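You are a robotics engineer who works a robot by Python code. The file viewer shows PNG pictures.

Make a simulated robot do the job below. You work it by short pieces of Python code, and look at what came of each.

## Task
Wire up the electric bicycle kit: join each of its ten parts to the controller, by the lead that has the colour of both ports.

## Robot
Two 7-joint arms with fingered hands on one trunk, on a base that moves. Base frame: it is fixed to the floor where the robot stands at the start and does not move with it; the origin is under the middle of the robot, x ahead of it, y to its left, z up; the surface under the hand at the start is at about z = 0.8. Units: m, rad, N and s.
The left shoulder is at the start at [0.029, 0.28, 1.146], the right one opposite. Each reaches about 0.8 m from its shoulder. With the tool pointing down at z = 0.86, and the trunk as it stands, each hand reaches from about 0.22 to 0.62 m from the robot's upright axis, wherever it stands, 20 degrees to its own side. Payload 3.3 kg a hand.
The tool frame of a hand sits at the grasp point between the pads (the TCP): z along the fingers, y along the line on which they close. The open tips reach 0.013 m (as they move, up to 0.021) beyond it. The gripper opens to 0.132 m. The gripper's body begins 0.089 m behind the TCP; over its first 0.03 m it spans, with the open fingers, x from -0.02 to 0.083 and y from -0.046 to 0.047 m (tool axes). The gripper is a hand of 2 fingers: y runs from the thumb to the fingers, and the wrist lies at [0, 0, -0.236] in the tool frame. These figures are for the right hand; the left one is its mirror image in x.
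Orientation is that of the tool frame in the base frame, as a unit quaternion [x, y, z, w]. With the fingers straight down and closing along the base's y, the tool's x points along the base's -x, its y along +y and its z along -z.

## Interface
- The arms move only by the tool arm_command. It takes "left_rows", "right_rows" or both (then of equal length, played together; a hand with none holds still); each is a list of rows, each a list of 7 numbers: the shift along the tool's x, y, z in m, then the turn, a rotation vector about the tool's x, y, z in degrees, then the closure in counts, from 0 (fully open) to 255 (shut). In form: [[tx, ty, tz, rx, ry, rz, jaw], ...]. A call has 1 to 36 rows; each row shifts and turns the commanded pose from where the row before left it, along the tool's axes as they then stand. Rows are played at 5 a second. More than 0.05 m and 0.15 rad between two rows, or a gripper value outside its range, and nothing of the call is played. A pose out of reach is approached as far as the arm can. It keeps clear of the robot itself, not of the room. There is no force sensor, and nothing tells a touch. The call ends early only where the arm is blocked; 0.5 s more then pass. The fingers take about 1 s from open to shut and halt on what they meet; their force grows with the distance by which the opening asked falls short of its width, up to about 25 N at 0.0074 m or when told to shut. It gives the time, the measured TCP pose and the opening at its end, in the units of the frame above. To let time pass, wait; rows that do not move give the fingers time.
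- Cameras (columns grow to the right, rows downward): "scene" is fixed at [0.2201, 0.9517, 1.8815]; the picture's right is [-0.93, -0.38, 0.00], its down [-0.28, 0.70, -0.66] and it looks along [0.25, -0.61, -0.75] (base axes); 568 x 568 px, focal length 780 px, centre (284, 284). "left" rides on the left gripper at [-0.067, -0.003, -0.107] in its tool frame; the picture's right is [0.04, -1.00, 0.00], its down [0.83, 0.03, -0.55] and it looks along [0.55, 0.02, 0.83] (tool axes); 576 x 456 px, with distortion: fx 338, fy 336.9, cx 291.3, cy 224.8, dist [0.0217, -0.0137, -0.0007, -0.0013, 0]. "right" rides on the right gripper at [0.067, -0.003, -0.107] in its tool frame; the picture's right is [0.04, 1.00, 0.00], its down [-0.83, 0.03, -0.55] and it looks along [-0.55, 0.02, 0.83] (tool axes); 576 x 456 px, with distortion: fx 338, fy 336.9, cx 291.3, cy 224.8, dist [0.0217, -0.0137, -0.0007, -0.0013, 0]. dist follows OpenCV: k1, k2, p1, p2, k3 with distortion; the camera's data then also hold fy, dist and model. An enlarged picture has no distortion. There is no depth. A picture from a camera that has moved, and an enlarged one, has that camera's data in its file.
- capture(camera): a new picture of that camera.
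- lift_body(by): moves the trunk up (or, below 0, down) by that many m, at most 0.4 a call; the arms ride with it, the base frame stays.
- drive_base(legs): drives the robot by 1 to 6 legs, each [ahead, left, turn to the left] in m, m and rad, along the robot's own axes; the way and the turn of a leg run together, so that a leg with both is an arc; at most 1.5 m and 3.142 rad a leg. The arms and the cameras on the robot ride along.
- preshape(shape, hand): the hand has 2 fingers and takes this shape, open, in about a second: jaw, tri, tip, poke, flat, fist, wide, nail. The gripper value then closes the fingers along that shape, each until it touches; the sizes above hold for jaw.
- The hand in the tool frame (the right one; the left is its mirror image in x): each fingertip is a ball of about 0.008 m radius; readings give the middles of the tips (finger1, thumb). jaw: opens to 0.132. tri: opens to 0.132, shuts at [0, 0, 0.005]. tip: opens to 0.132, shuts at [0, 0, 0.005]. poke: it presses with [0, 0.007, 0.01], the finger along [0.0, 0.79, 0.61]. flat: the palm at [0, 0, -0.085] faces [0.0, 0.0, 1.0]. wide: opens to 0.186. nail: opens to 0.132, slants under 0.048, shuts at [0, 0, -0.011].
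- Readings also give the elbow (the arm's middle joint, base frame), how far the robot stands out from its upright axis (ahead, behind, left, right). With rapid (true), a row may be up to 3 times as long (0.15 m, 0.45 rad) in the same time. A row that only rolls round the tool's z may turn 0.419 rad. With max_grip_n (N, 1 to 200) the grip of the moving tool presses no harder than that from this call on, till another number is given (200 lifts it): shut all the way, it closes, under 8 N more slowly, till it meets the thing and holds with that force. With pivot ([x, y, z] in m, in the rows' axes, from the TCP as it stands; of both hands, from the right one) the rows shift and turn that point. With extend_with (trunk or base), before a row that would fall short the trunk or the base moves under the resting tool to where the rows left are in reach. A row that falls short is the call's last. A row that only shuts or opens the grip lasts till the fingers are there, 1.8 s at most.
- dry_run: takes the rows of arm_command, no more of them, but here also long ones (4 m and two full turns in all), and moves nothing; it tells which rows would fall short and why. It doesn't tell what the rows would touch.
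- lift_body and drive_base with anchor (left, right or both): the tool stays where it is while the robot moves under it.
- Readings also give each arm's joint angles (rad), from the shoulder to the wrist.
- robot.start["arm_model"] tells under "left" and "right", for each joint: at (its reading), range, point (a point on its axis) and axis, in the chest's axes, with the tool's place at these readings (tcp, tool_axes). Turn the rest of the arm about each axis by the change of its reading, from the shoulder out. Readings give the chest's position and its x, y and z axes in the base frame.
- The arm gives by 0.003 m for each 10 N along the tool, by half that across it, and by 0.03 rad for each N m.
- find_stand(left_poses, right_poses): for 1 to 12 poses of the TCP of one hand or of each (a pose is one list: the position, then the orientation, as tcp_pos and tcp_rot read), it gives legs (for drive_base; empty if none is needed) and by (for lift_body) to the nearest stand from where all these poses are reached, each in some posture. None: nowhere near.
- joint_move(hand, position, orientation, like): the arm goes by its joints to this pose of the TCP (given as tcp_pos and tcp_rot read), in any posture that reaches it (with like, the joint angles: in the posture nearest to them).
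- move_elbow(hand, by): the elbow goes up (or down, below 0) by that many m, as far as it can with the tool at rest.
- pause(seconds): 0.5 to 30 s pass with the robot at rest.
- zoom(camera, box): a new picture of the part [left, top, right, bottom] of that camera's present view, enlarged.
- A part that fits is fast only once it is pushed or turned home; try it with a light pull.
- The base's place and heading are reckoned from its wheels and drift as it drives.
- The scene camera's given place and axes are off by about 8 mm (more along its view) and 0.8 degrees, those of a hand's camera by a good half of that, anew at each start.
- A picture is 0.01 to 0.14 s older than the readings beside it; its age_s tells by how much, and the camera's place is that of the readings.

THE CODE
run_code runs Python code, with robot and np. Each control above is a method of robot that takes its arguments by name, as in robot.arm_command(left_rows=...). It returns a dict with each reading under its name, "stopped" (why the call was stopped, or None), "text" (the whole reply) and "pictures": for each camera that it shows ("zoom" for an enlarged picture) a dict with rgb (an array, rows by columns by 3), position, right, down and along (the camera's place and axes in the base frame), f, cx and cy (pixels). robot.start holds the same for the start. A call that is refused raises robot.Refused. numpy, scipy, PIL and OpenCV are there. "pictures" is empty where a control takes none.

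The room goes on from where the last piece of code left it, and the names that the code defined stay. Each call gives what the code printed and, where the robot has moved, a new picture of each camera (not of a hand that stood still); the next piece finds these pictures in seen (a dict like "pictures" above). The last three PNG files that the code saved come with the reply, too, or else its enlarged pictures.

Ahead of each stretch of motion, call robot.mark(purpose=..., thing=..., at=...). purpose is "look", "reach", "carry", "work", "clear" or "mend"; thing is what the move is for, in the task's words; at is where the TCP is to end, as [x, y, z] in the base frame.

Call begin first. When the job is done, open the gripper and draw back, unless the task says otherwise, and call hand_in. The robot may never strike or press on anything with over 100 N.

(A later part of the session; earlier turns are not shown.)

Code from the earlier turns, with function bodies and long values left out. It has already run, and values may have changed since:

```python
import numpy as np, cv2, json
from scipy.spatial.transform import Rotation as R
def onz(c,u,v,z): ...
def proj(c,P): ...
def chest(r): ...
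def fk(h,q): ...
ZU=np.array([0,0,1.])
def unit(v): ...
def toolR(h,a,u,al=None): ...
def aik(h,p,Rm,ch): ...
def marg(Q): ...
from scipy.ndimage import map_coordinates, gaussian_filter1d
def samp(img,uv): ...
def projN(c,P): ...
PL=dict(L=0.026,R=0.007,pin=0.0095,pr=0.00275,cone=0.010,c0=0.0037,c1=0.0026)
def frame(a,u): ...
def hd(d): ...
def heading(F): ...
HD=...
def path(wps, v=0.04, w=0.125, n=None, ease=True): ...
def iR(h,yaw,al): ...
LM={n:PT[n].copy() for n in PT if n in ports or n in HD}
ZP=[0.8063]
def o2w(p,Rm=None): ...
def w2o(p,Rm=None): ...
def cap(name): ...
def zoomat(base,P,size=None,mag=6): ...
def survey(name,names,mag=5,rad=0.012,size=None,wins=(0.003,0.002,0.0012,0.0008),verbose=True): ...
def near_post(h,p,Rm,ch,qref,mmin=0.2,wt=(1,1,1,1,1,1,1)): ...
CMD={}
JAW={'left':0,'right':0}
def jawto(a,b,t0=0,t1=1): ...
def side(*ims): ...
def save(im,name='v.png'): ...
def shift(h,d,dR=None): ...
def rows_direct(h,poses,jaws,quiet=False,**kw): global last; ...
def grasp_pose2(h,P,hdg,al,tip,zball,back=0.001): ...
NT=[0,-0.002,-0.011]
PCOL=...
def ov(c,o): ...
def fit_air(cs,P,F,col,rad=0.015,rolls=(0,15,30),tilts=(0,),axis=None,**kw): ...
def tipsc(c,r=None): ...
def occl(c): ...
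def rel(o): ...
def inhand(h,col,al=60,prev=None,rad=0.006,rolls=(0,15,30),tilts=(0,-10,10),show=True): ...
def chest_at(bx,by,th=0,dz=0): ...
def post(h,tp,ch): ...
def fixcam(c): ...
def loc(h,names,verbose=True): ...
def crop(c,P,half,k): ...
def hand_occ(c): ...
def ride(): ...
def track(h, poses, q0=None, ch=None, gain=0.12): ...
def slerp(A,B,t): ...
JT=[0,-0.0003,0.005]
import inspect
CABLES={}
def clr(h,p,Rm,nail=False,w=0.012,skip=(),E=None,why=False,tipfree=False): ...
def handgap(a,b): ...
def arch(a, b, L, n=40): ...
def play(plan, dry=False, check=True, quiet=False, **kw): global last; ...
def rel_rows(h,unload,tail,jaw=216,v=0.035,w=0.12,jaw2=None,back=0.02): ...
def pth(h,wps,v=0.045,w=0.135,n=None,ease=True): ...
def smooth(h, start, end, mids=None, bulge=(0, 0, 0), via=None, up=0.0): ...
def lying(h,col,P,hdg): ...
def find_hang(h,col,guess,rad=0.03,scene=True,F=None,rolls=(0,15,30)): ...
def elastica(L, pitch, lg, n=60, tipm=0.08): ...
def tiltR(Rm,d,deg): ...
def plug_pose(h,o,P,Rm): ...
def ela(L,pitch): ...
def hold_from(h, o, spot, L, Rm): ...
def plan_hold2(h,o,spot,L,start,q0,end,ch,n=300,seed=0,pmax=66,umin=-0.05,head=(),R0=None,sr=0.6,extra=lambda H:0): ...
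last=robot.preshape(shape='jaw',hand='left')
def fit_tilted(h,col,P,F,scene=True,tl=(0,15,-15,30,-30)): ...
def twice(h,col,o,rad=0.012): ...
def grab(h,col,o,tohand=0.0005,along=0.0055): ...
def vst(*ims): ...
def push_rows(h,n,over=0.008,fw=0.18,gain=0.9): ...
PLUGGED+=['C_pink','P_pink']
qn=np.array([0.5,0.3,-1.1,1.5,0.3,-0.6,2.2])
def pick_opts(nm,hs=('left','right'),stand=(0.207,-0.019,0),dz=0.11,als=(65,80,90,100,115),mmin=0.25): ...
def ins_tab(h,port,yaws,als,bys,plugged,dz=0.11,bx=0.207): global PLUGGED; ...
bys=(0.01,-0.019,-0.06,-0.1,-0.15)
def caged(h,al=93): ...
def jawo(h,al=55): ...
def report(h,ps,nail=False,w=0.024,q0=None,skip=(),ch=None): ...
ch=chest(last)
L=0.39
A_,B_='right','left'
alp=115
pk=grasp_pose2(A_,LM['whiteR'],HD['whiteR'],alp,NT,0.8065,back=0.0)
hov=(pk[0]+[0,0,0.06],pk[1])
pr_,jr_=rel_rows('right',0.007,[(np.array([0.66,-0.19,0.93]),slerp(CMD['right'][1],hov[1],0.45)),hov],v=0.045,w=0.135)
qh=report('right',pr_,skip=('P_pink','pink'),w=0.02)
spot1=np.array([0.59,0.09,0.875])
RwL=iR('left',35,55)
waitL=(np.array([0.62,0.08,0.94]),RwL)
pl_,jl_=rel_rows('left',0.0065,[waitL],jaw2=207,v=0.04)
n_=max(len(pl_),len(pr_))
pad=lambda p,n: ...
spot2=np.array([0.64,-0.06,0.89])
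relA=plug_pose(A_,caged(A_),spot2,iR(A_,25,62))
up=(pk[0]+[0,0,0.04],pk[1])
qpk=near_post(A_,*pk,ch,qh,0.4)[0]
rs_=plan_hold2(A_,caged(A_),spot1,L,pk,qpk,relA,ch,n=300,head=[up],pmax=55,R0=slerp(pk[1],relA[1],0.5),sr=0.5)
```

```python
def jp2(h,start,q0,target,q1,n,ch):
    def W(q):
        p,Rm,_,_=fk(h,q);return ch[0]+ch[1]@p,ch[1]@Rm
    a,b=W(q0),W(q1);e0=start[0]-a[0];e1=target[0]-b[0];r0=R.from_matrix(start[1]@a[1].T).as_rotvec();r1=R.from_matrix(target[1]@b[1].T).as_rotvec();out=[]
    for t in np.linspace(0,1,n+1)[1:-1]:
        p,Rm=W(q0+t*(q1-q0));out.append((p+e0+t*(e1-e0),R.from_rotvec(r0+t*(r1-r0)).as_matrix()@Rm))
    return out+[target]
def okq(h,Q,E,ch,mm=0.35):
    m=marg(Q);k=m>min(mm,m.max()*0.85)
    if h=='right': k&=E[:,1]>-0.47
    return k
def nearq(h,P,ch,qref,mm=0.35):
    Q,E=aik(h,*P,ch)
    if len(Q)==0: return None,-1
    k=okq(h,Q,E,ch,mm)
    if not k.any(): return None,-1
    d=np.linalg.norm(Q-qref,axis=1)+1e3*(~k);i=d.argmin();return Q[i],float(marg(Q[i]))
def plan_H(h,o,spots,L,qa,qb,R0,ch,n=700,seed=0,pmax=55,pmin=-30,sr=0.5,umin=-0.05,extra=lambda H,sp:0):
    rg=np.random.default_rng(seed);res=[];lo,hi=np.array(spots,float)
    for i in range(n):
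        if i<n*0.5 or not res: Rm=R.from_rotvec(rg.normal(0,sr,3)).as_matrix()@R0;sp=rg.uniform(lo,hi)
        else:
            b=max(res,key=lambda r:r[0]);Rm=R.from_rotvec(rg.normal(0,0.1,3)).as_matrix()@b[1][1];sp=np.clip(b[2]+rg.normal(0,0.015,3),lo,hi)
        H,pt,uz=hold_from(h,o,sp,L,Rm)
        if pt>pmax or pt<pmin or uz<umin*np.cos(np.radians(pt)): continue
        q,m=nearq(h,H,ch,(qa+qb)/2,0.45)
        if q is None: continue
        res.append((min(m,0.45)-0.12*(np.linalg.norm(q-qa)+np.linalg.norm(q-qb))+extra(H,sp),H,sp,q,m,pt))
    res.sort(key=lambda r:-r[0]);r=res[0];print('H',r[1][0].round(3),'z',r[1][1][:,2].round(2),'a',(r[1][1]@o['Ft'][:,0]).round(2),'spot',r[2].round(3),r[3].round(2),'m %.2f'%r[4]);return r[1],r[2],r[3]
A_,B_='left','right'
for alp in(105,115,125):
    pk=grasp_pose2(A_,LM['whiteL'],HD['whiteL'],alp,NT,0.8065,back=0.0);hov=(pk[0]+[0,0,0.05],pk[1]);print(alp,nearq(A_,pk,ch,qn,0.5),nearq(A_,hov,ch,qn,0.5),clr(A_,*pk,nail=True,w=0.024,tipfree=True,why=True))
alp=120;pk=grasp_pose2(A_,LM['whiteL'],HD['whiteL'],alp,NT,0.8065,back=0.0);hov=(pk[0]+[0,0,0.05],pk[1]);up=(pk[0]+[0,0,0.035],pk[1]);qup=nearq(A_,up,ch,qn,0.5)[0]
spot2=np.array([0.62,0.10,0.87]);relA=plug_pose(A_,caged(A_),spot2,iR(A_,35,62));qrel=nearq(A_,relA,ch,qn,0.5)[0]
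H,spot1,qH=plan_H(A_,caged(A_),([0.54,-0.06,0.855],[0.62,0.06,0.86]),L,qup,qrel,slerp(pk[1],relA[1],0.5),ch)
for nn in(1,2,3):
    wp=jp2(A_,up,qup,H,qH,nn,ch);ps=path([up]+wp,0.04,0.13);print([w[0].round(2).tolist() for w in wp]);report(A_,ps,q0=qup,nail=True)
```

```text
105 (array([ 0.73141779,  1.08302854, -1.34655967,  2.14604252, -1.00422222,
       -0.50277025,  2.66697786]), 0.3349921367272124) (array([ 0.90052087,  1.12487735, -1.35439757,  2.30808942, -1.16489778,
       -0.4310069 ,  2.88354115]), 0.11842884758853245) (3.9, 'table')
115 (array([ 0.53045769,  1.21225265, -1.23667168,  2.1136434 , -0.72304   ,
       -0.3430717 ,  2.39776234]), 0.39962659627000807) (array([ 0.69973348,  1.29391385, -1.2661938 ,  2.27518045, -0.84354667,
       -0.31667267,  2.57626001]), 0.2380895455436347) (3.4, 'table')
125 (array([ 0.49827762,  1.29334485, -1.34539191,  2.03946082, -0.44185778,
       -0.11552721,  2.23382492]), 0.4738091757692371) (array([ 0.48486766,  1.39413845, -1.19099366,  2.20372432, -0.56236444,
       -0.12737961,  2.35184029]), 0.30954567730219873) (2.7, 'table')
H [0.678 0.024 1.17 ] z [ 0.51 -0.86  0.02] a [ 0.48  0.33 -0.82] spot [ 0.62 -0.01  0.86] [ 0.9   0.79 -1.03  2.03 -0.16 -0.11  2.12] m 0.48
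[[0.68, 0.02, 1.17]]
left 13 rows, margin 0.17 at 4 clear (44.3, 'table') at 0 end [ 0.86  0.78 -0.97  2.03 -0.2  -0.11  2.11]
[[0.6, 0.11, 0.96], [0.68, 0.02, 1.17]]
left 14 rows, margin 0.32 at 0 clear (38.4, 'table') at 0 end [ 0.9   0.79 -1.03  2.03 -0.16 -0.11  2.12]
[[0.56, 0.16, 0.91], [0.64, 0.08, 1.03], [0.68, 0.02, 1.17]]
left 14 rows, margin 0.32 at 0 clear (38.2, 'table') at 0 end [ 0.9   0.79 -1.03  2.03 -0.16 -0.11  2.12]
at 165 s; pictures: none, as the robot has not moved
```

```python
def pad(p,n): return list(p)+[p[-1]]*(n-len(p))
def gap2(pl,pr):
    n=max(len(pl),len(pr));return round(min(handgap(a,b) for a,b in zip(pad(pl,n),pad(pr,n)))*1e3)
qnow=lambda h:np.array(last[h+'_joint angles'])
hov=(pk[0]+[0,0,0.04],pk[1]);qh=nearq('left',hov,ch,qn,0.5)[0]
b1=(CMD['left'][0]-CMD['left'][1][:,2]*0.07+[0,0,0.007],CMD['left'][1]);q1=nearq('left',b1,ch,qnow('left'))[0]
wp=[b1]+jp2('left',b1,q1,hov,qh,2,ch);print([w[0].round(3).tolist() for w in wp])
pl_,jl_=rel_rows('left',0.0065,wp,v=0.045,w=0.135);report('left',pl_,skip=('C_pink','pink'),w=0.02)
waitR=(np.array([0.61,-0.14,0.91]),iR('right',48,56))
pr_,jr_=rel_rows('right',0.007,[(np.array([0.74,-0.17,0.935]),slerp(CMD['right'][1],waitR[1],0.4)),waitR],v=0.035,w=0.135,jaw2=195);report('right',pr_,skip=('P_pink','pink'),w=0.02)
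print(gap2(pl_,pr_));play({'left':(pl_,jl_),'right':(pr_,jr_)},dry=True)
```

```text
[[0.688, -0.053, 0.912], [0.62, 0.085, 0.861], [0.448, 0.247, 0.837]]
left 15 rows, margin -2.00 at 5 clear (8.1, 'ctl') at 0 end [-0.06  1.12 -0.36  2.2  -1.04 -0.28  2.36]
right 13 rows, margin 0.44 at 12 clear (7.6, 'rear') at 0 end [ 0.2   0.68 -0.53  2.07 -0.68 -0.53  2.44]
34
15 rows; ok
at 165 s; pictures: scene
```

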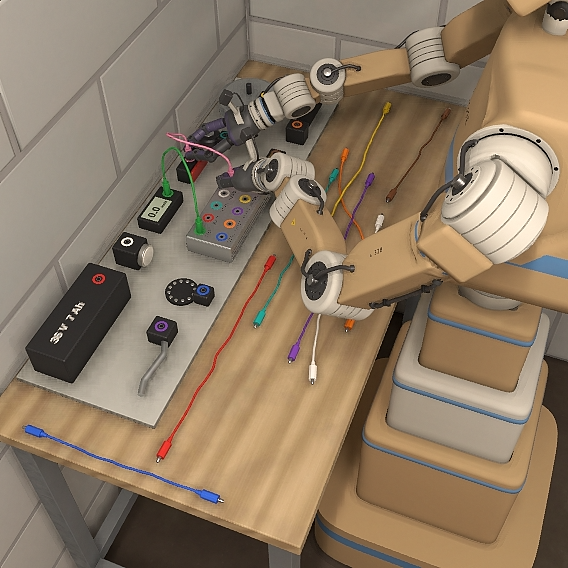

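```python
wp[1]=(wp[1][0]+[0,0,0.025],wp[1][1]);pl_,jl_=rel_rows('left',0.0065,wp,v=0.04,w=0.13)
robot.mark(purpose='reach',thing='white lead',at=[float(x) for x in hov[0]])
play({'left':(pl_,jl_),'right':(pr_,jr_)})
last=robot.preshape(shape='nail',hand='left');JAW['left']=0
o_=survey('left',['whiteL'],size=0.06)
def verify(col,port,cams=('scene',),ref=None,hgt=0.0):
    # a standing plug against its own ring, in each camera that sees it
    ims=[]
    for cn in cams:
        b=cap(cn);P=LM[port]+[0,0,PL['L']/2+hgt];c=zoomat(b,P,size=0.06)
        if c is None: continue
        F=frame(-ZU,c['p']-P);o=fit_air([c],P,F,col,rad=0,rolls=(0,15,30),sp=(.001,.001,.003));face=o['P']+o['F'][:,0]*PL['L']/2-LM[port]
        print(port,cn,'face',(face*1e3).round(1),'tilt',np.degrees(o['F'][:2,0]).round(1),o['n'],o['N']);ims.append(ov(crop(c,P,75,3) if cn=='scene' else c,o))
    return ims
save(side(*(verify('pink','C_pink')+verify('pink','P_pink')+verify('green','C_green')+verify('green','P_green'))))
```

```text
left t 170.6 p [0.4483, 0.2478, 0.8369] err mm/mrad [ 0.2  0.9 -0.1] [2. 1. 1.] w 0.0216 marg 0.28 stop None
right t 170.6 p [0.6082, -0.14, 0.9104] err mm/mrad [-1.8  0.   0.4] [-0. -3. -1.] w 0.031 marg 0.41 stop None
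left whiteL [-1.   1.1 -0.1] 105 0.02 108.2
C_pink scene face [-0.   0.2  0.9] tilt [-1.6  0.3] 148 154
P_pink scene face [ 0.  -0.   0.4] tilt [-2.8 -1.2] 114 136
C_green scene face [ 0.2  0.2 -0.3] tilt [-0.3  0.3] 114 130
P_green scene face [-0.1  0.9  0.8] tilt [-4.3  2. ] 137 157
at 172 s; pictures: scene, right, left, v.png
```

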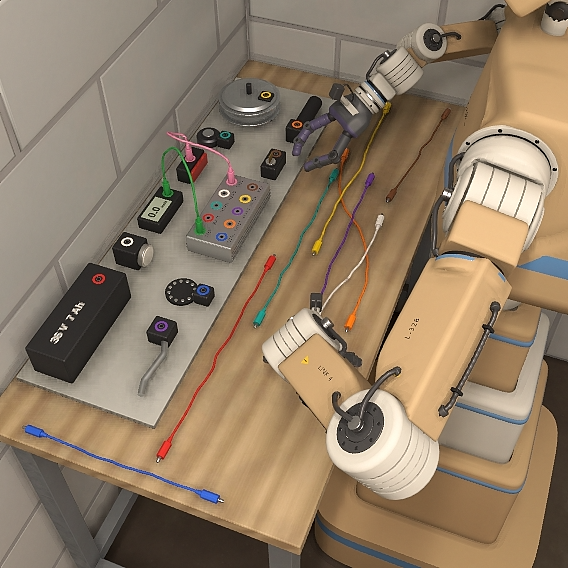

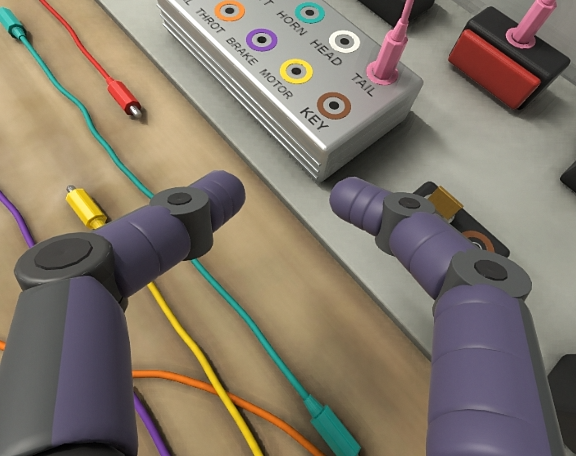

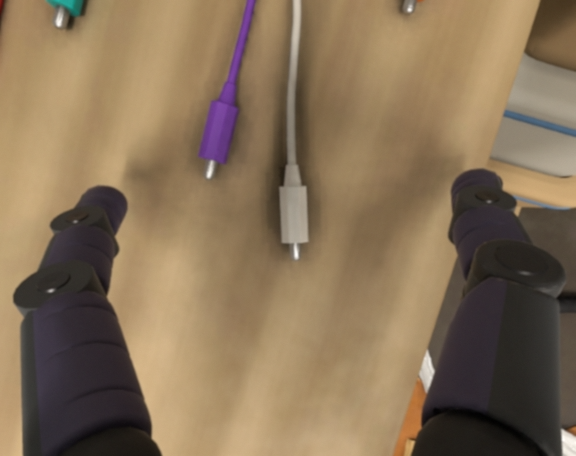

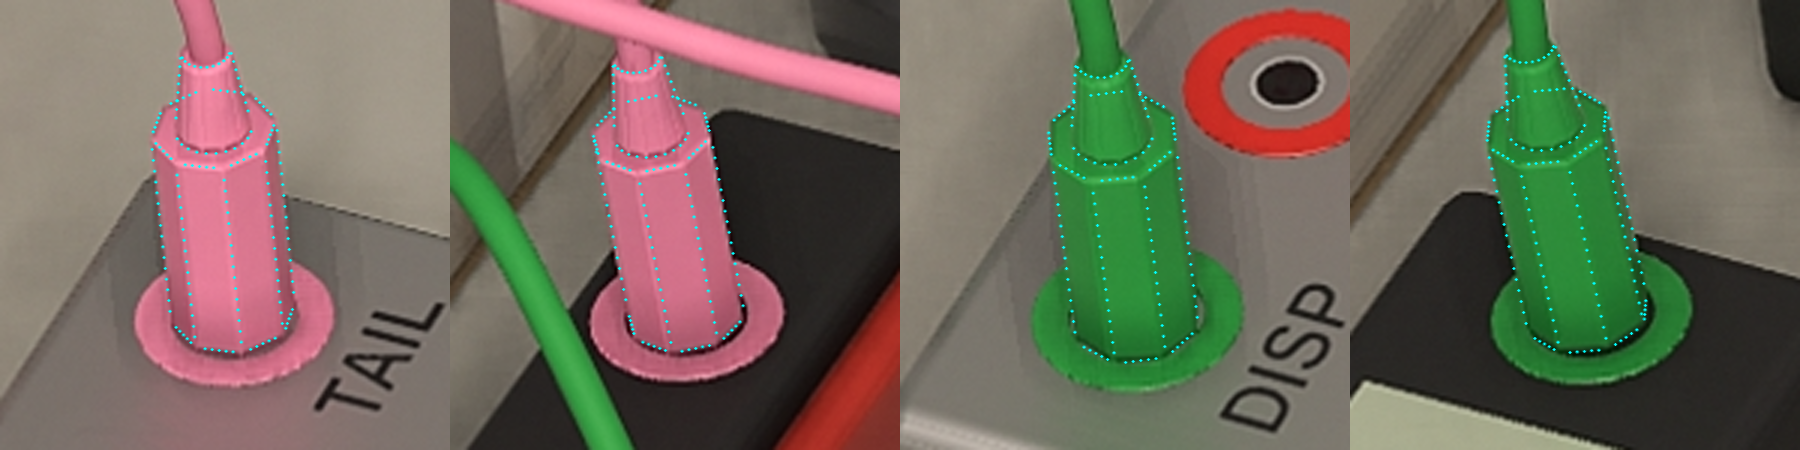

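```python
def pick(h,nm,o_,alp,col,flip=0,grip=7,back=0.0,zb=0.8065):
    Pp=(LM[nm]+2*o_[nm]['P'])/3 if nm in o_ else LM[nm];hg=heading(o_[nm]['F']) if nm in o_ else HD[nm]
    pk=grasp_pose2(h,Pp,hg+flip,alp,NT,zb,back=back);h0=(CMD[h][0]-pk[0])[2]
    hs=[h0-0.004,h0*0.72,h0*0.55,h0*0.4,0.007,0.002,0,0];js=[70,140,208,208,208,208,208,255]
    rows_direct(h,[(pk[0]+[0,0,d_],pk[1]) for d_ in hs],js,max_grip_n=grip)
    F=frame(hd(hg),ZU);c=zoomat(cap(h),Pp,size=0.045);o=fit_air([c],np.r_[Pp[:2],ZP[0]],F,col,rad=0.004,rolls=(0,),occ=occl(c));o['c']=c;print(rel(o));return o
oA=pick('left','whiteL',o_,120,'white');save(side(ov(oA['c'],oA)))
pk=CMD['left'];lift=[(pk[0]+[0,0,d_],pk[1]) for d_ in(0.006,0.014)];up=(pk[0]+[0,0,0.035],pk[1]);qup=nearq('left',up,ch,qnow('left'),0.4)[0]
H,spot1,qH=plan_H('left',caged('left'),([0.60,-0.03,0.875],[0.62,0.0,0.876]),L,qup,qrel,H[1],ch,sr=0.25,n=400)
wp=jp2('left',up,qup,H,qH,3,ch);psL=lift+path([lift[-1],up]+wp,0.035,0.12);report('left',psL[2:],nail=True);print(gap2(psL,[CMD['right']]));play({'left':(psL,None)},dry=True)
```

```text
left t 174.2 p [0.4486, 0.2478, 0.7992] err mm/mrad [1.1 0.1 2.2] [2. 1. 2.] w 0.0168 marg 0.41 stop None
along -0.8 tohand -0.2 side -5.8 mm; alpha 119.1 sidetilt -1.0 roll 4.5; n 89/101 rms 0.08
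H [0.671 0.027 1.187] z [ 0.5  -0.87  0.02] a [ 0.49  0.33 -0.81] spot [ 0.613 -0.007  0.876] [ 0.79  0.74 -0.79  2.07 -0.36 -0.12  2.11] m 0.45
left 17 rows, margin 0.27 at 2 clear (25.7, 'table') at 0 end [ 0.62  0.54 -0.43  2.06 -0.68 -0.17  2.02]
220
19 rows; ok
at 174 s; pictures: scene, left, v.png
```

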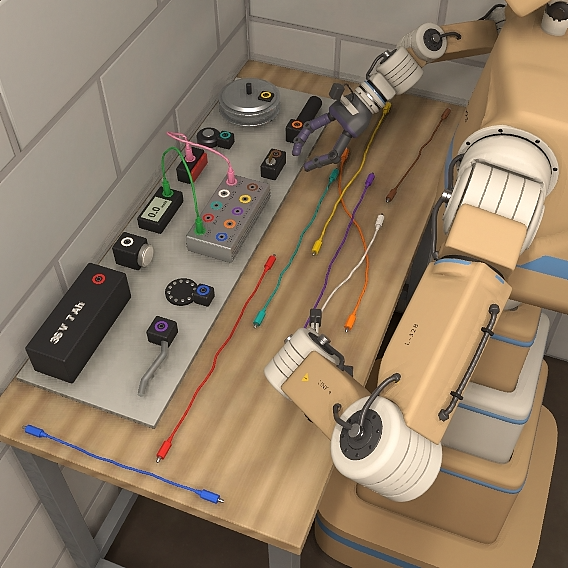

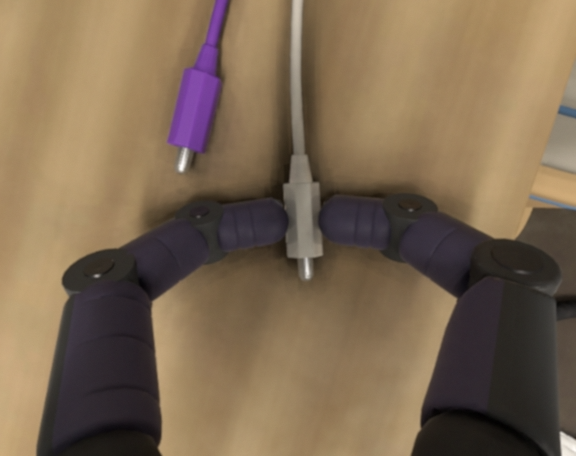

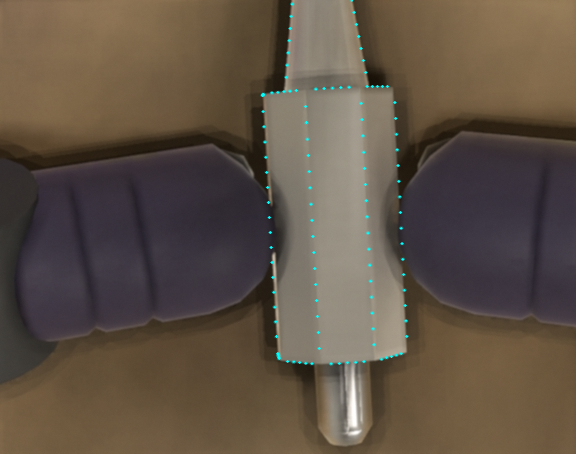

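```python
robot.mark(purpose='carry',thing='white lead',at=[float(x) for x in H[0]])
ease=[(pk[0]+[0,0,d_],pk[1]) for d_ in(0.0015,0.002,0.003)]
play({'left':(ease+psL,None)})
def held(h,col,prev): return inhand(h,col,prev=prev,rolls=(0,20),tilts=(0,-15,15,-30,30))
oA=held('left','white',caged('left'));print(oA['F'][:,0].round(2));save(side(ov(oA['c'],oA)))
```

```text
left t 180.0 p [0.6715, 0.028, 1.1897] err mm/mrad [0.3 1.2 2.8] [ 1. -2.  1.] w 0.0002 marg 0.42 stop None
left along -12.3 tohand -1.0 side 0.1 mm; alpha 60.1 sidetilt 0.4 roll 1.0; n 21/28 rms 0.12
[ 0.71 -0.19 -0.68]
at 180 s; pictures: scene, left, v.png
```

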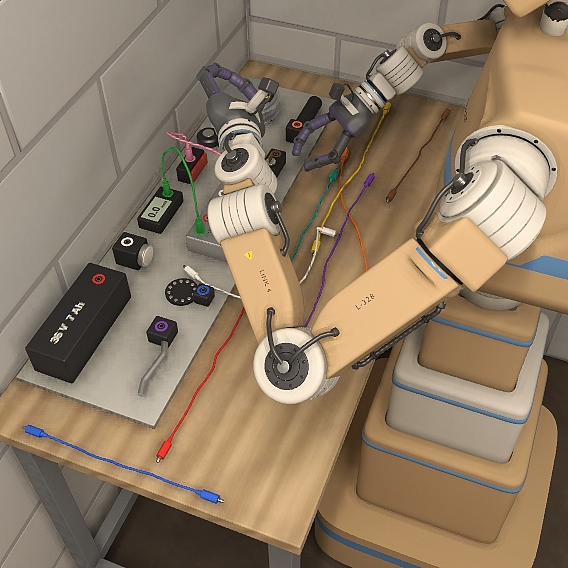

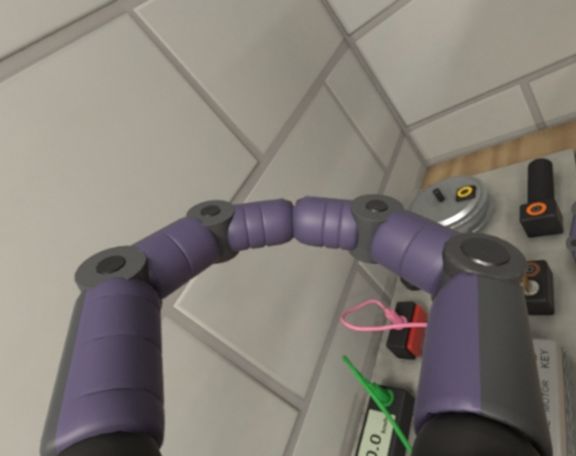

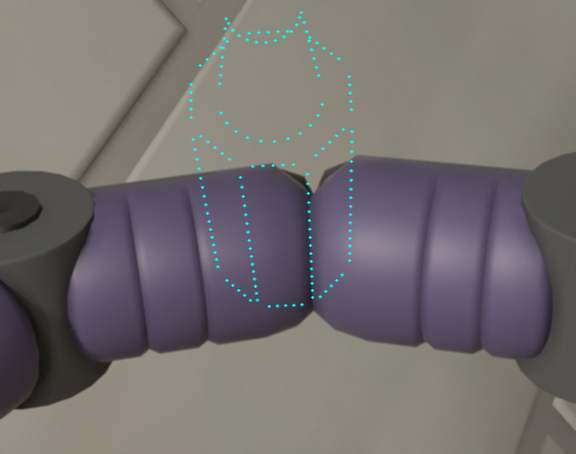

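```python
z1=robot.zoom(camera='scene',box=[150,200,400,400])['pictures']['zoom']['rgb'];z2=robot.zoom(camera='scene',box=[160,240,255,335])['pictures']['zoom']['rgb']
r_=robot.capture(camera='right')['pictures']['right']['rgb']
save(side(z1,z2,r_))
```

```text
at 180 s; pictures: v.png
```

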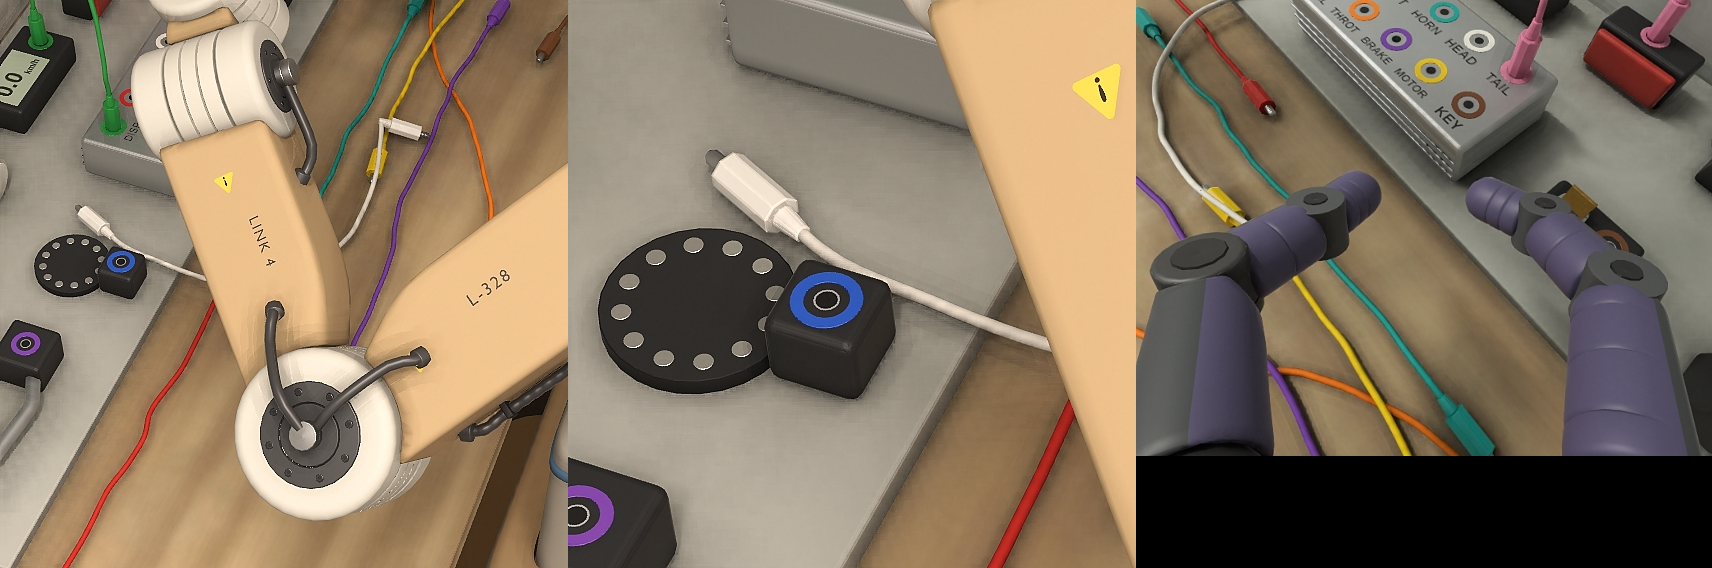

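```python
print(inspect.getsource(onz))
cS=cap('scene')
def refind(nm,col,uv,uv2,z,cn='scene',cams=None):
    c0=cap(cn);P=onz(c0,*uv,z);Q=onz(c0,*uv2,z);F=frame(unit(Q-P),ZU);c=zoomat(c0,P,size=0.06)
    o=fit_air([c],P,F,col,rad=0.005,rolls=(0,20),sp=(.01,.01,.0007),sr=(.3,.15,.3));print(nm,o['P'].round(4),'hdg %.1f'%heading(o['F']),'pitch %.1f'%np.degrees(np.arcsin(-o['F'][2,0])),o['n'],o['N']);o['im']=ov(crop(c,o['P'],90,3),o);return o
k=250/568
w2=refind('W2','white',(150+405*k,200+130*k),(150+428*k,200+137*k),0.806)
w1=refind('W1','white',(150+92*k,200+218*k),(150+78*k,200+207*k),0.814)
save(side(w1['im'],w2['im']))
LM['whiteR']=np.r_[w2['P'][:2],ZP[0]];HD['whiteR']=heading(w2['F'])
pick_opts('whiteR',als=(80,90,100),mmin=0.15)
```

```text
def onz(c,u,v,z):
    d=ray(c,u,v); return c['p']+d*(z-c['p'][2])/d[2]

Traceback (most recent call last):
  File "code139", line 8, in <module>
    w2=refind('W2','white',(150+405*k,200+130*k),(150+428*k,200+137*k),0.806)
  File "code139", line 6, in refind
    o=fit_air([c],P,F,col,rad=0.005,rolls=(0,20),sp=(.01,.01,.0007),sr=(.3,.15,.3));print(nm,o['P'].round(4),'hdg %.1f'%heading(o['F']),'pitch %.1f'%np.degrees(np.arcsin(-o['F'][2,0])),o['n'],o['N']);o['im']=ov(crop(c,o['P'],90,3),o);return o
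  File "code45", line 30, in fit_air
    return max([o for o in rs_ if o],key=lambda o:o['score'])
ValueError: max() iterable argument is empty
at 180 s; pictures: 1016_zoom.png
```

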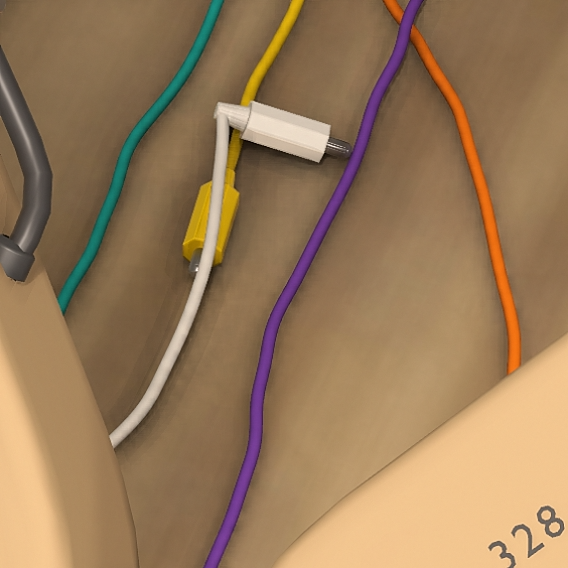

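```python
print(PCOL)
P=onz(cS,150+405*k,200+130*k,0.806);c=zoomat(cS,P,size=0.06);print(c['rgb'][133,287],c['rgb'][145,280],c['rgb'][170,280])
Pa=onz(c,247,120,0.808);Pb=onz(c,326,142,0.806);print(Pa,Pb,np.linalg.norm(Pa-Pb))
```

```text
{'green': (45, 135, 50), 'white': (215, 208, 195), 'purple': (115, 48, 150), 'orange': (235, 115, 30), 'teal': (30, 150, 140), 'yellow': (220, 180, 20), 'red': (205, 45, 40), 'pink': (240, 130, 160), 'blue': (45, 90, 200), 'brown': (105, 58, 32)}
[237 220 200] [205 185 163] [109  88  64]
[ 0.54352832 -0.06573148  0.808     ] [ 0.51744444 -0.06738819  0.806     ] 0.026212843462633216
at 180 s; pictures: 1017_zoom.png
```

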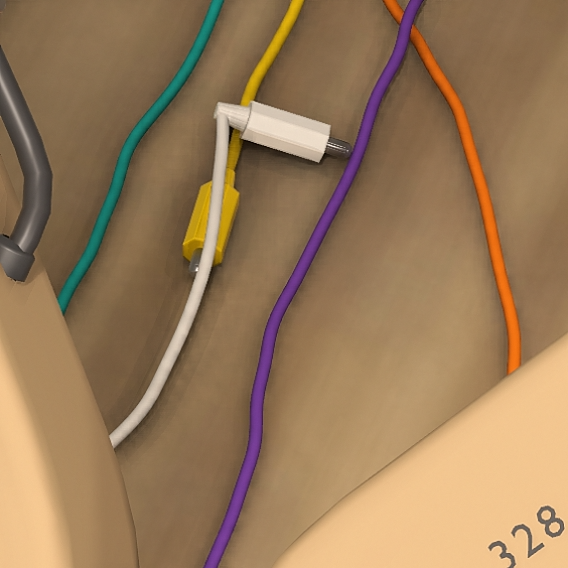

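```python
def refit(nm,col,P,a,cams=('scene',),sz=0.002):
    cs=[zoomat(cap(cn),P,size=0.06) for cn in cams];oc=[]
    for c in cs:
        if c['name']!='scene': oc+=hand_occ(c)
    o=fit_air(cs,P,frame(unit(a),ZU),col,rad=0,rolls=(0,15,30),sp=(.01,.01,sz),sr=(.3,.2,.3),occ=oc);F=o['F'];u=frame(F[:,0],ZU)[:,1]
    print(nm,o['P'].round(4),'hdg %.1f'%heading(F),'pitch %.1f'%np.degrees(np.arcsin(-F[2,0])),'roll %.0f'%((np.degrees(np.arctan2(u@F[:,2],u@F[:,1]))+22.5)%45-22.5),o['n'],o['N']);o['im']=side(*[ov(crop(c,o['P'],90,3) if c['name']=='scene' else c,o) for c in cs]);return o
w2=refit('W2','white',(Pa+Pb)/2,Pb-Pa,sz=0.0005)
k2=95/568;Pa1=onz(cS,160+(785-568)*k2,240+212*k2,0.814);Pb1=onz(cS,160+(724-568)*k2,240+168*k2,0.814);w1=refit('W1','white',(Pa1+Pb1)/2,Pb1-Pa1,sz=0.0005)
save(side(w1['im'],w2['im']))
LM['whiteR']=np.r_[w2['P'][:2],ZP[0]];HD['whiteR']=heading(w2['F'])
pick_opts('whiteR',als=(70,80,90,100),mmin=0.15)
LM['whiteL']=w1['P'].copy();HD['whiteL']=heading(w1['F']);pick_opts('whiteL',als=(70,80,90,100),mmin=0.15)
```

```text
W2 [ 0.5303 -0.0661  0.8071] hdg -170.1 pitch 13.5 roll 2 117 136
W1 [0.7274 0.128  0.814 ] hdg -24.4 pitch -1.3 roll 1 134 152
whiteR left cam -1 a70 m0.16 j7 0.3 j6 -1.6
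whiteR right cam 1 a80 m0.20 j7 -1.9 j6 0.3 | a90 m0.25 j7 -1.7 j6 -0.0 | a100 m0.28 j7 2.0 j6 -1.7
whiteR right cam -1 a70 m0.34 j7 0.1 j6 -1.6 | a80 m0.30 j7 1.4 j6 -0.4 | a90 m0.26 j7 1.3 j6 -0.2 | a100 m0.21 j7 1.2 j6 0.2
whiteL left cam 1 a70 m0.45 j7 0.6 j6 -0.1 | a80 m0.38 j7 0.5 j6 0.2 | a90 m0.23 j7 -1.4 j6 -1.3
whiteL left cam -1 a90 m0.21 j7 1.5 j6 -1.3 | a100 m0.34 j7 2.0 j6 -1.3
at 180 s; pictures: v.png
```

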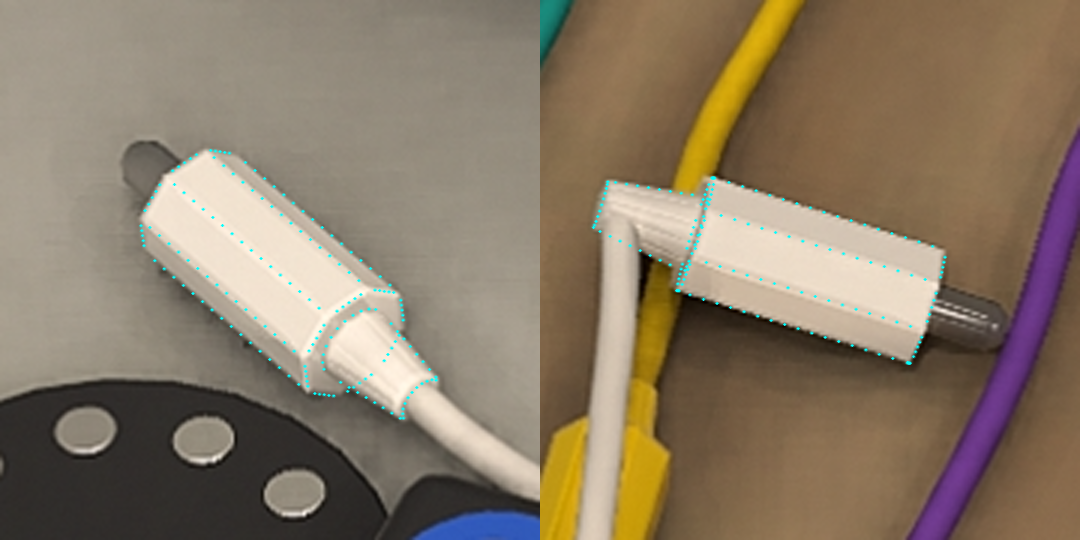

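```python
cr=cap('right')
for uv in[(94,3),(60,14),(38,35),(22,85),(26,125),(50,170)]: print('right',uv,onz(cr,*uv,0.808).round(3))
for uv in[(810,240),(850,268),(900,290),(950,308),(1000,326),(1048,343)]: print('scene',onz(cS,160+(uv[0]-568)*k2,240+uv[1]*k2,0.8103).round(3))
for uv in[(345,243),(370,205),(378,160)]: print('scene2',onz(cS,150+uv[0]*k,200+uv[1]*k,0.807).round(3))
print('edge',[onz(cS,160+(u-568)*k2,240+v*k2,0.808).round(3) for u,v in[(1010,275),(850,550)]],'cube',[onz(cS,160+(u-568)*k2,240+v*k2,0.838).round(3) for u,v in[(890,280),(855,340),(770,320),(800,258)]])
LM['tmp']=np.array([0.627,0.135,0.808]);HD['tmp']=5.;pick_opts('tmp',hs=('left',),als=(70,80,90,100,110,120),mmin=0.15);print(qnow('left'))
```

```text
right (94, 3) [0.639 0.155 0.808]
right (60, 14) [0.61  0.159 0.808]
right (38, 35) [0.584 0.147 0.808]
right (22, 85) [0.551 0.103 0.808]
right (26, 125) [0.537 0.065 0.808]
right (50, 170) [0.533 0.019 0.808]
scene [0.705 0.136 0.81 ]
scene [0.689 0.142 0.81 ]
scene [0.671 0.145 0.81 ]
scene [0.654 0.146 0.81 ]
scene [0.638 0.147 0.81 ]
scene [0.622 0.148 0.81 ]
scene2 [0.513 0.126 0.807]
scene2 [0.508 0.083 0.807]
scene2 [0.518 0.036 0.807]
edge [array([0.644, 0.126, 0.808]), array([0.645, 0.238, 0.808])] cube [array([0.664, 0.163, 0.838]), array([0.664, 0.188, 0.838]), array([0.69 , 0.19 , 0.838]), array([0.692, 0.165, 0.838])]
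tmp left cam 1 a70 m0.42 j7 1.4 j6 -0.6 | a80 m0.38 j7 1.3 j6 -0.3 | a90 m0.38 j7 1.2 j6 0.0 | a100 m0.34 j7 1.1 j6 0.4 | a110 m0.27 j7 -0.5 j6 -1.6
tmp left cam -1 a70 m0.22 j7 2.4 j6 -1.8 | a80 m0.34 j7 -2.1 j6 0.4 | a90 m0.40 j7 -1.9 j6 0.1 | a100 m0.40 j7 -1.8 j6 -0.2 | a110 m0.47 j7 2.0 j6 -1.5 | a120 m0.61 j7 2.2 j6 -1.4
[ 0.7    0.646 -0.585  2.089 -0.538 -0.161  2.084]
at 180 s; pictures: none, as the robot has not moved
```

```python
Pc=np.array([0.622,0.149,0.813]);pk=grasp_pose2('left',Pc,-3,88,NT,0.815,back=0);hov=(pk[0]+[0,0,0.035],pk[1]);qh=nearq('left',hov,ch,qnow('left'),0.4)[0];print(qh.round(2))
wp=jp2('left',CMD['left'],qnow('left'),hov,qh,2,ch);print([w[0].round(3).tolist() for w in wp]);wp[0]=(np.array([0.635,0.12,0.98]),wp[0][1]);ps=pth('left',wp);report('left',ps,nail=True)
robot.mark(purpose='mend',thing='white lead',at=[float(x) for x in hov[0]])
play({'left':(ps,jawto(255,208,0.3,0.7))})
```

```text
[ 1.55  0.23 -2.03  1.42 -1.08  0.    1.15]
[[0.583, -0.064, 0.967], [0.62, 0.149, 0.839]]
left 17 rows, margin 0.38 at 8 clear (32.1, 'bl') at 16 end [ 1.55  0.24 -2.04  1.43 -1.08  0.    1.16]
left t 183.9 p [0.6216, 0.1481, 0.8408] err mm/mrad [ 1.2 -0.5  1.8] [-1. -1. -2.] w 0.0226 marg 0.18 stop None
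at 184 s; pictures: scene, left
```

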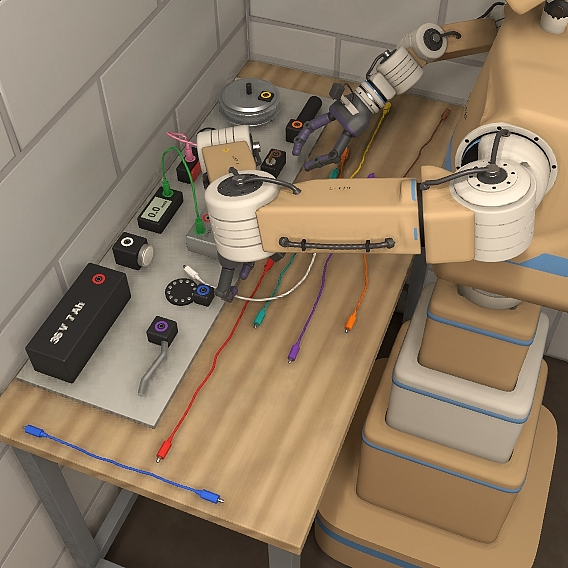

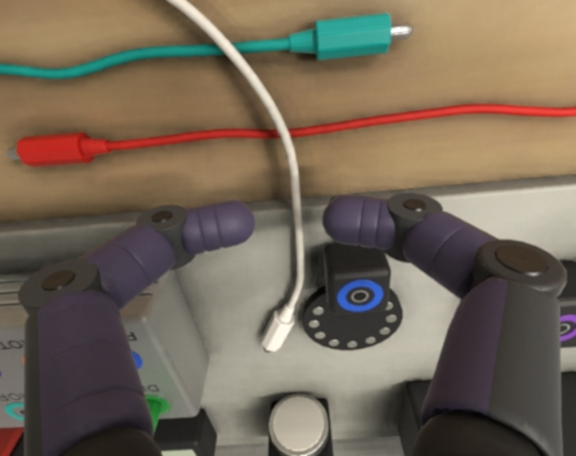

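```python
print(qnow('left'))
dL=loc('left',['P_blue']);dR=loc('right',['C_purple','C_yellow','C_brown','C_white'])
cs3=[fixcam(zoomat(cap('left'),Pc,size=0.08)),zoomat(cap('scene'),Pc-[0.02,0,0],size=0.08),fixcam(zoomat(cap('right'),Pc-[0.005,0,0.01],size=0.1))]
ims=[]
for c in cs3:
    im=c['rgb'].copy()
    for x in(0.605,0.62,0.635):
        for z,cl_ in((0.808,(255,0,0)),(0.813,(0,255,0)),(0.818,(0,0,255))):
            u,v=proj(c,np.array([x,0.149,z]));cv2.circle(im,(int(u),int(v)),2,cl_,-1)
    ims.append(im)
save(side(*ims))
def cross_sec(c,x,z,col,y0=0.149,span=0.012):
    ys=y0+np.linspace(-span,span,121);uv=projN(c,np.c_[np.full(121,x),ys,np.full(121,z)]);g=samp(c['rgb'].astype(np.float32),uv);b=g[:,2]
    if np.isnan(b).any(): return np.nan
    w=np.clip((b-np.percentile(b,30))/(b.max()-np.percentile(b,30)),0,0.45);w=w*(np.abs(ys-ys[gaussian_filter1d(b,8).argmax()])<0.005);w=np.clip(w-0.2,0,1);return (w@ys)/w.sum()
for x in(0.605,0.615,0.625):
    print(x,[[round(cross_sec(c,x,z,'white')*1e3,1) for c in cs3] for z in(0.808,0.813)])
```

```text
[ 1.407  0.288 -1.759  1.401 -1.286 -0.161  1.059]
left view shift [ 2.5 -1.  -0.7] {'P_blue': [0.0, 0.0, 0.0]}
right view shift [ 0.6  0.3 -2.4] {'C_purple': [-0.1, 0.1, 0.0], 'C_yellow': [-0.0, 0.0, -0.1], 'C_brown': [-0.0, -0.1, 0.2], 'C_white': [0.2, 0.1, -0.2]}
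0.605 [[np.float64(147.4), np.float64(144.3), np.float64(156.3)], [np.float64(148.2), np.float64(148.4), np.float64(148.3)]]
0.615 [[np.float64(149.8), np.float64(145.9), np.float64(159.8)], [np.float64(150.2), np.float64(149.8), np.float64(152.0)]]
0.625 [[np.float64(150.4), np.float64(146.4), np.float64(160.1)], [np.float64(150.6), np.float64(150.1), nan]]
at 184 s; pictures: v.png
```

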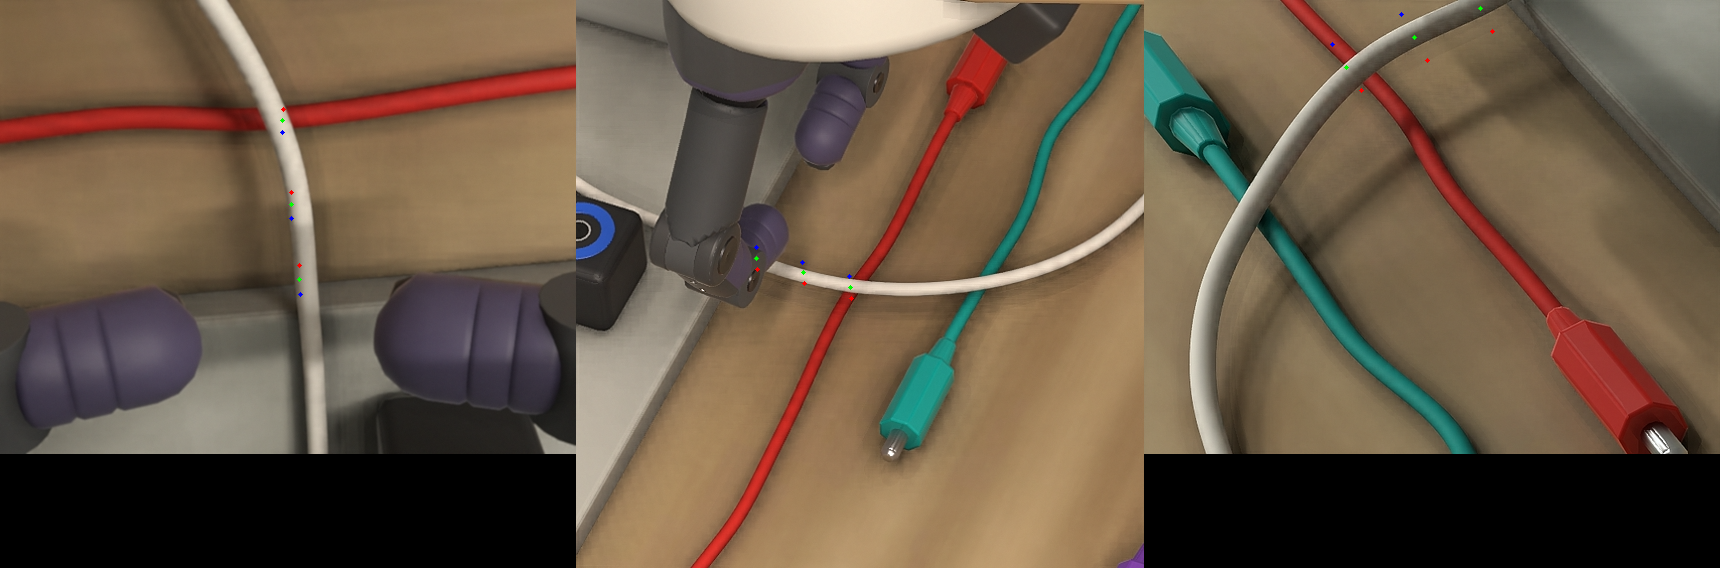

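```python
Tn=tipsc(cap('left')).mean(0)+dL;print(Tn,o2w(*CMD['left'])[0]+CMD['left'][1]@NT)
d_=np.array([0.622,0.1505,0.8152])-(Tn+o2w(*CMD['left'])[0]+CMD['left'][1]@NT)/2;print(d_);pk=shift('left',d_)
rows_direct('left',[(pk[0]+[0,0,x],pk[1]) for x in(0.024,0.011,0.003,0,0)],[208,208,208,208,255],max_grip_n=5)
c=zoomat(cap('left'),pk[0]+pk[1]@NT,size=0.05);save(side(c['rgb'],crop(zoomat(cap('scene'),pk[0]),pk[0]+pk[1]@NT,90,3)['rgb']))
```

```text
[0.62331232 0.14736289 0.84955119] [0.62199627 0.14899948 0.85      ]
[-0.0006543   0.00231881 -0.0345756 ]
left t 186.5 p [0.6203, 0.1524, 0.806] err mm/mrad [0.5 1.4 1.6] [-3.  1.  0.] w 0.0 marg 0.28 stop None
at 187 s; pictures: scene, left, v.png
```

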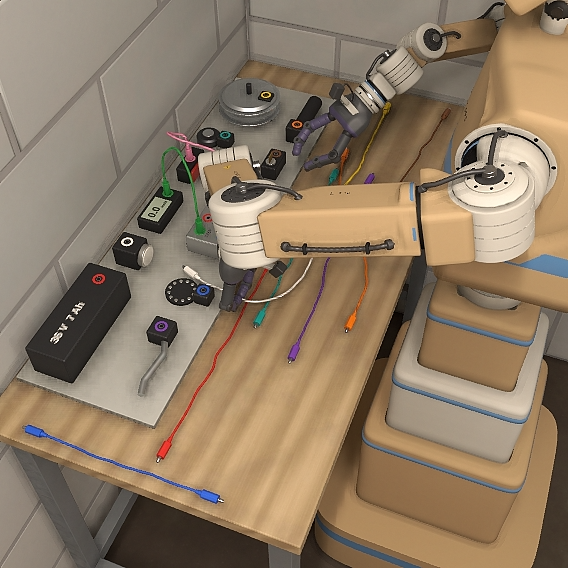

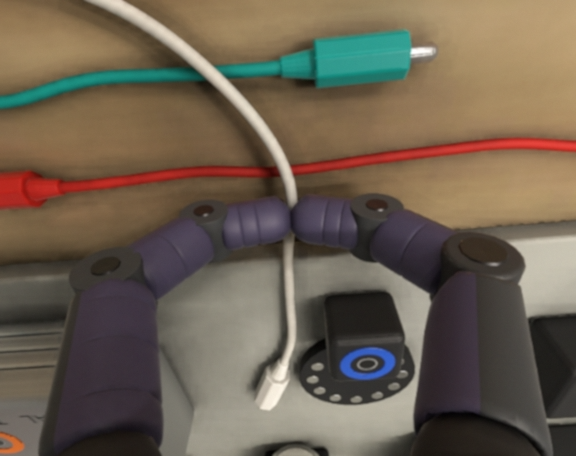

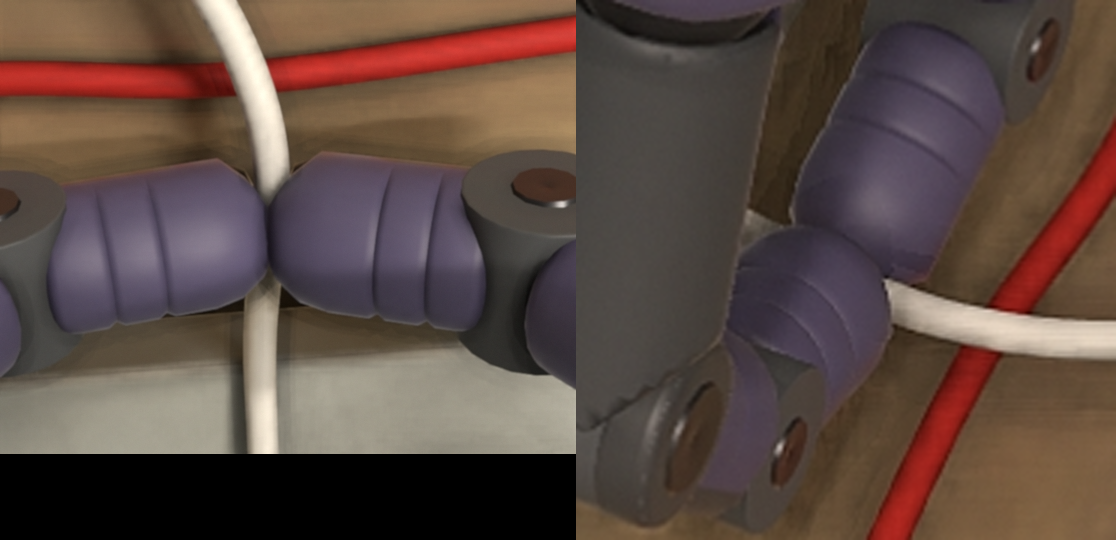

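```python
rows_direct('left',[(pk[0]+[0,0,x],pk[1]) for x in(0.006,0.014,0.024,0.034,0.04)],255)
p_=CMD['left'][0]+pk[1]@NT;c=zoomat(cap('left'),p_,size=0.05);save(side(c['rgb'],crop(zoomat(cap('scene'),p_),p_,90,3)['rgb']))
```

```text
left t 188.1 p [0.621, 0.1505, 0.8459] err mm/mrad [ 1.2 -0.5  1.5] [-1.  1.  1.] w 0.0 marg 0.21 stop None
at 188 s; pictures: scene, left, v.png
```

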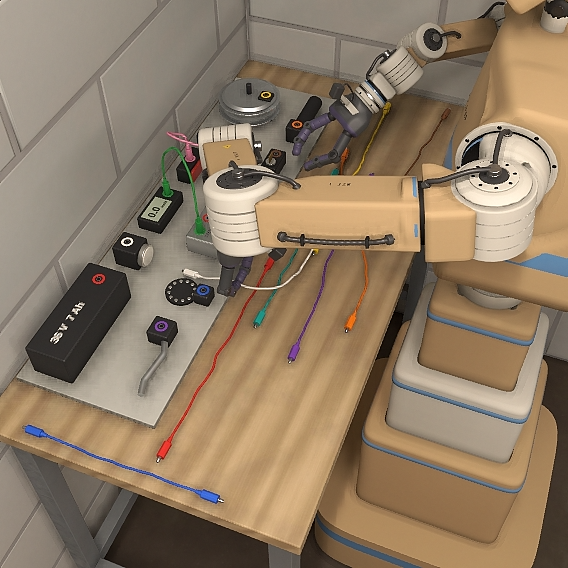

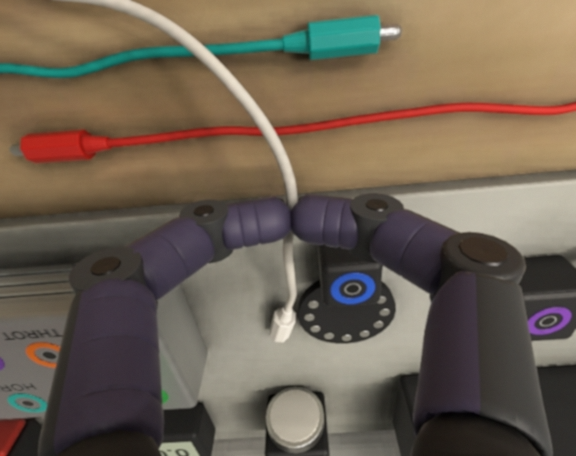

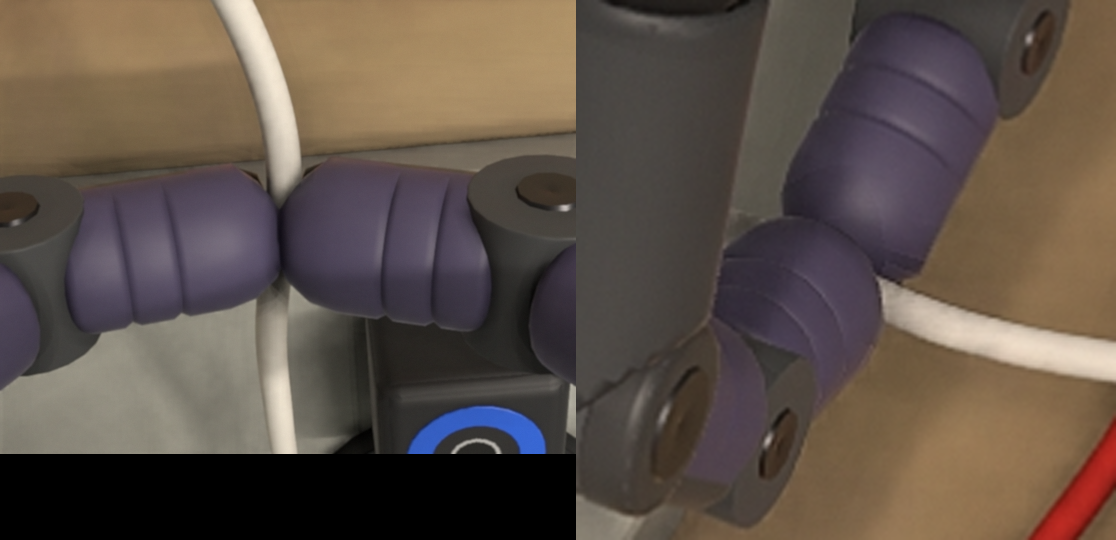

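```python
oV=caged('left',90);oV['Pt']=oV['Pt']+oV['Ft'][:,0]*0.023
relA=plug_pose('left',oV,[0.62,0.10,0.95],iR('left',40,65));qrel=nearq('left',relA,ch,qn,0.5)[0]
H,spot1,qH=plan_H('left',oV,([0.58,-0.04,0.88],[0.62,0.0,0.881]),0.311,qnow('left'),qrel,slerp(CMD['left'][1],relA[1],0.6),ch,pmin=5,pmax=45,n=500)
for nn in(1,2):
    wp=jp2('left',CMD['left'],qnow('left'),H,qH,nn,ch);print([w[0].round(3).tolist() for w in wp])
    if nn==2: wp[0]=(np.array([0.63,0.09,1.0]),wp[0][1])
    ps=pth('left',wp,v=0.03,w=0.11);report('left',ps,nail=True);print(gap2(ps,[CMD['right']]));play({'left':(ps,None)},dry=True)
```

```text
H [ 0.665 -0.011  1.139] z [ 0.48 -0.83 -0.28] a [ 0.73  0.55 -0.4 ] spot [ 0.62  -0.04   0.881] [ 1.16  0.7  -1.13  2.05 -0.52 -0.31  1.86] m 0.46
[[0.665, -0.011, 1.139]]
left 16 rows, margin 0.26 at 0 clear (37.5, 'bl') at 0 end [ 1.41  0.75 -1.49  2.07 -0.28 -0.29  1.94]
184
16 rows; ok
[[0.638, 0.012, 0.943], [0.665, -0.011, 1.139]]
left 16 rows, margin 0.26 at 0 clear (38.7, 'bl') at 0 end [ 1.41  0.75 -1.49  2.07 -0.28 -0.29  1.94]
184
16 rows; ok
at 188 s; pictures: scene
```

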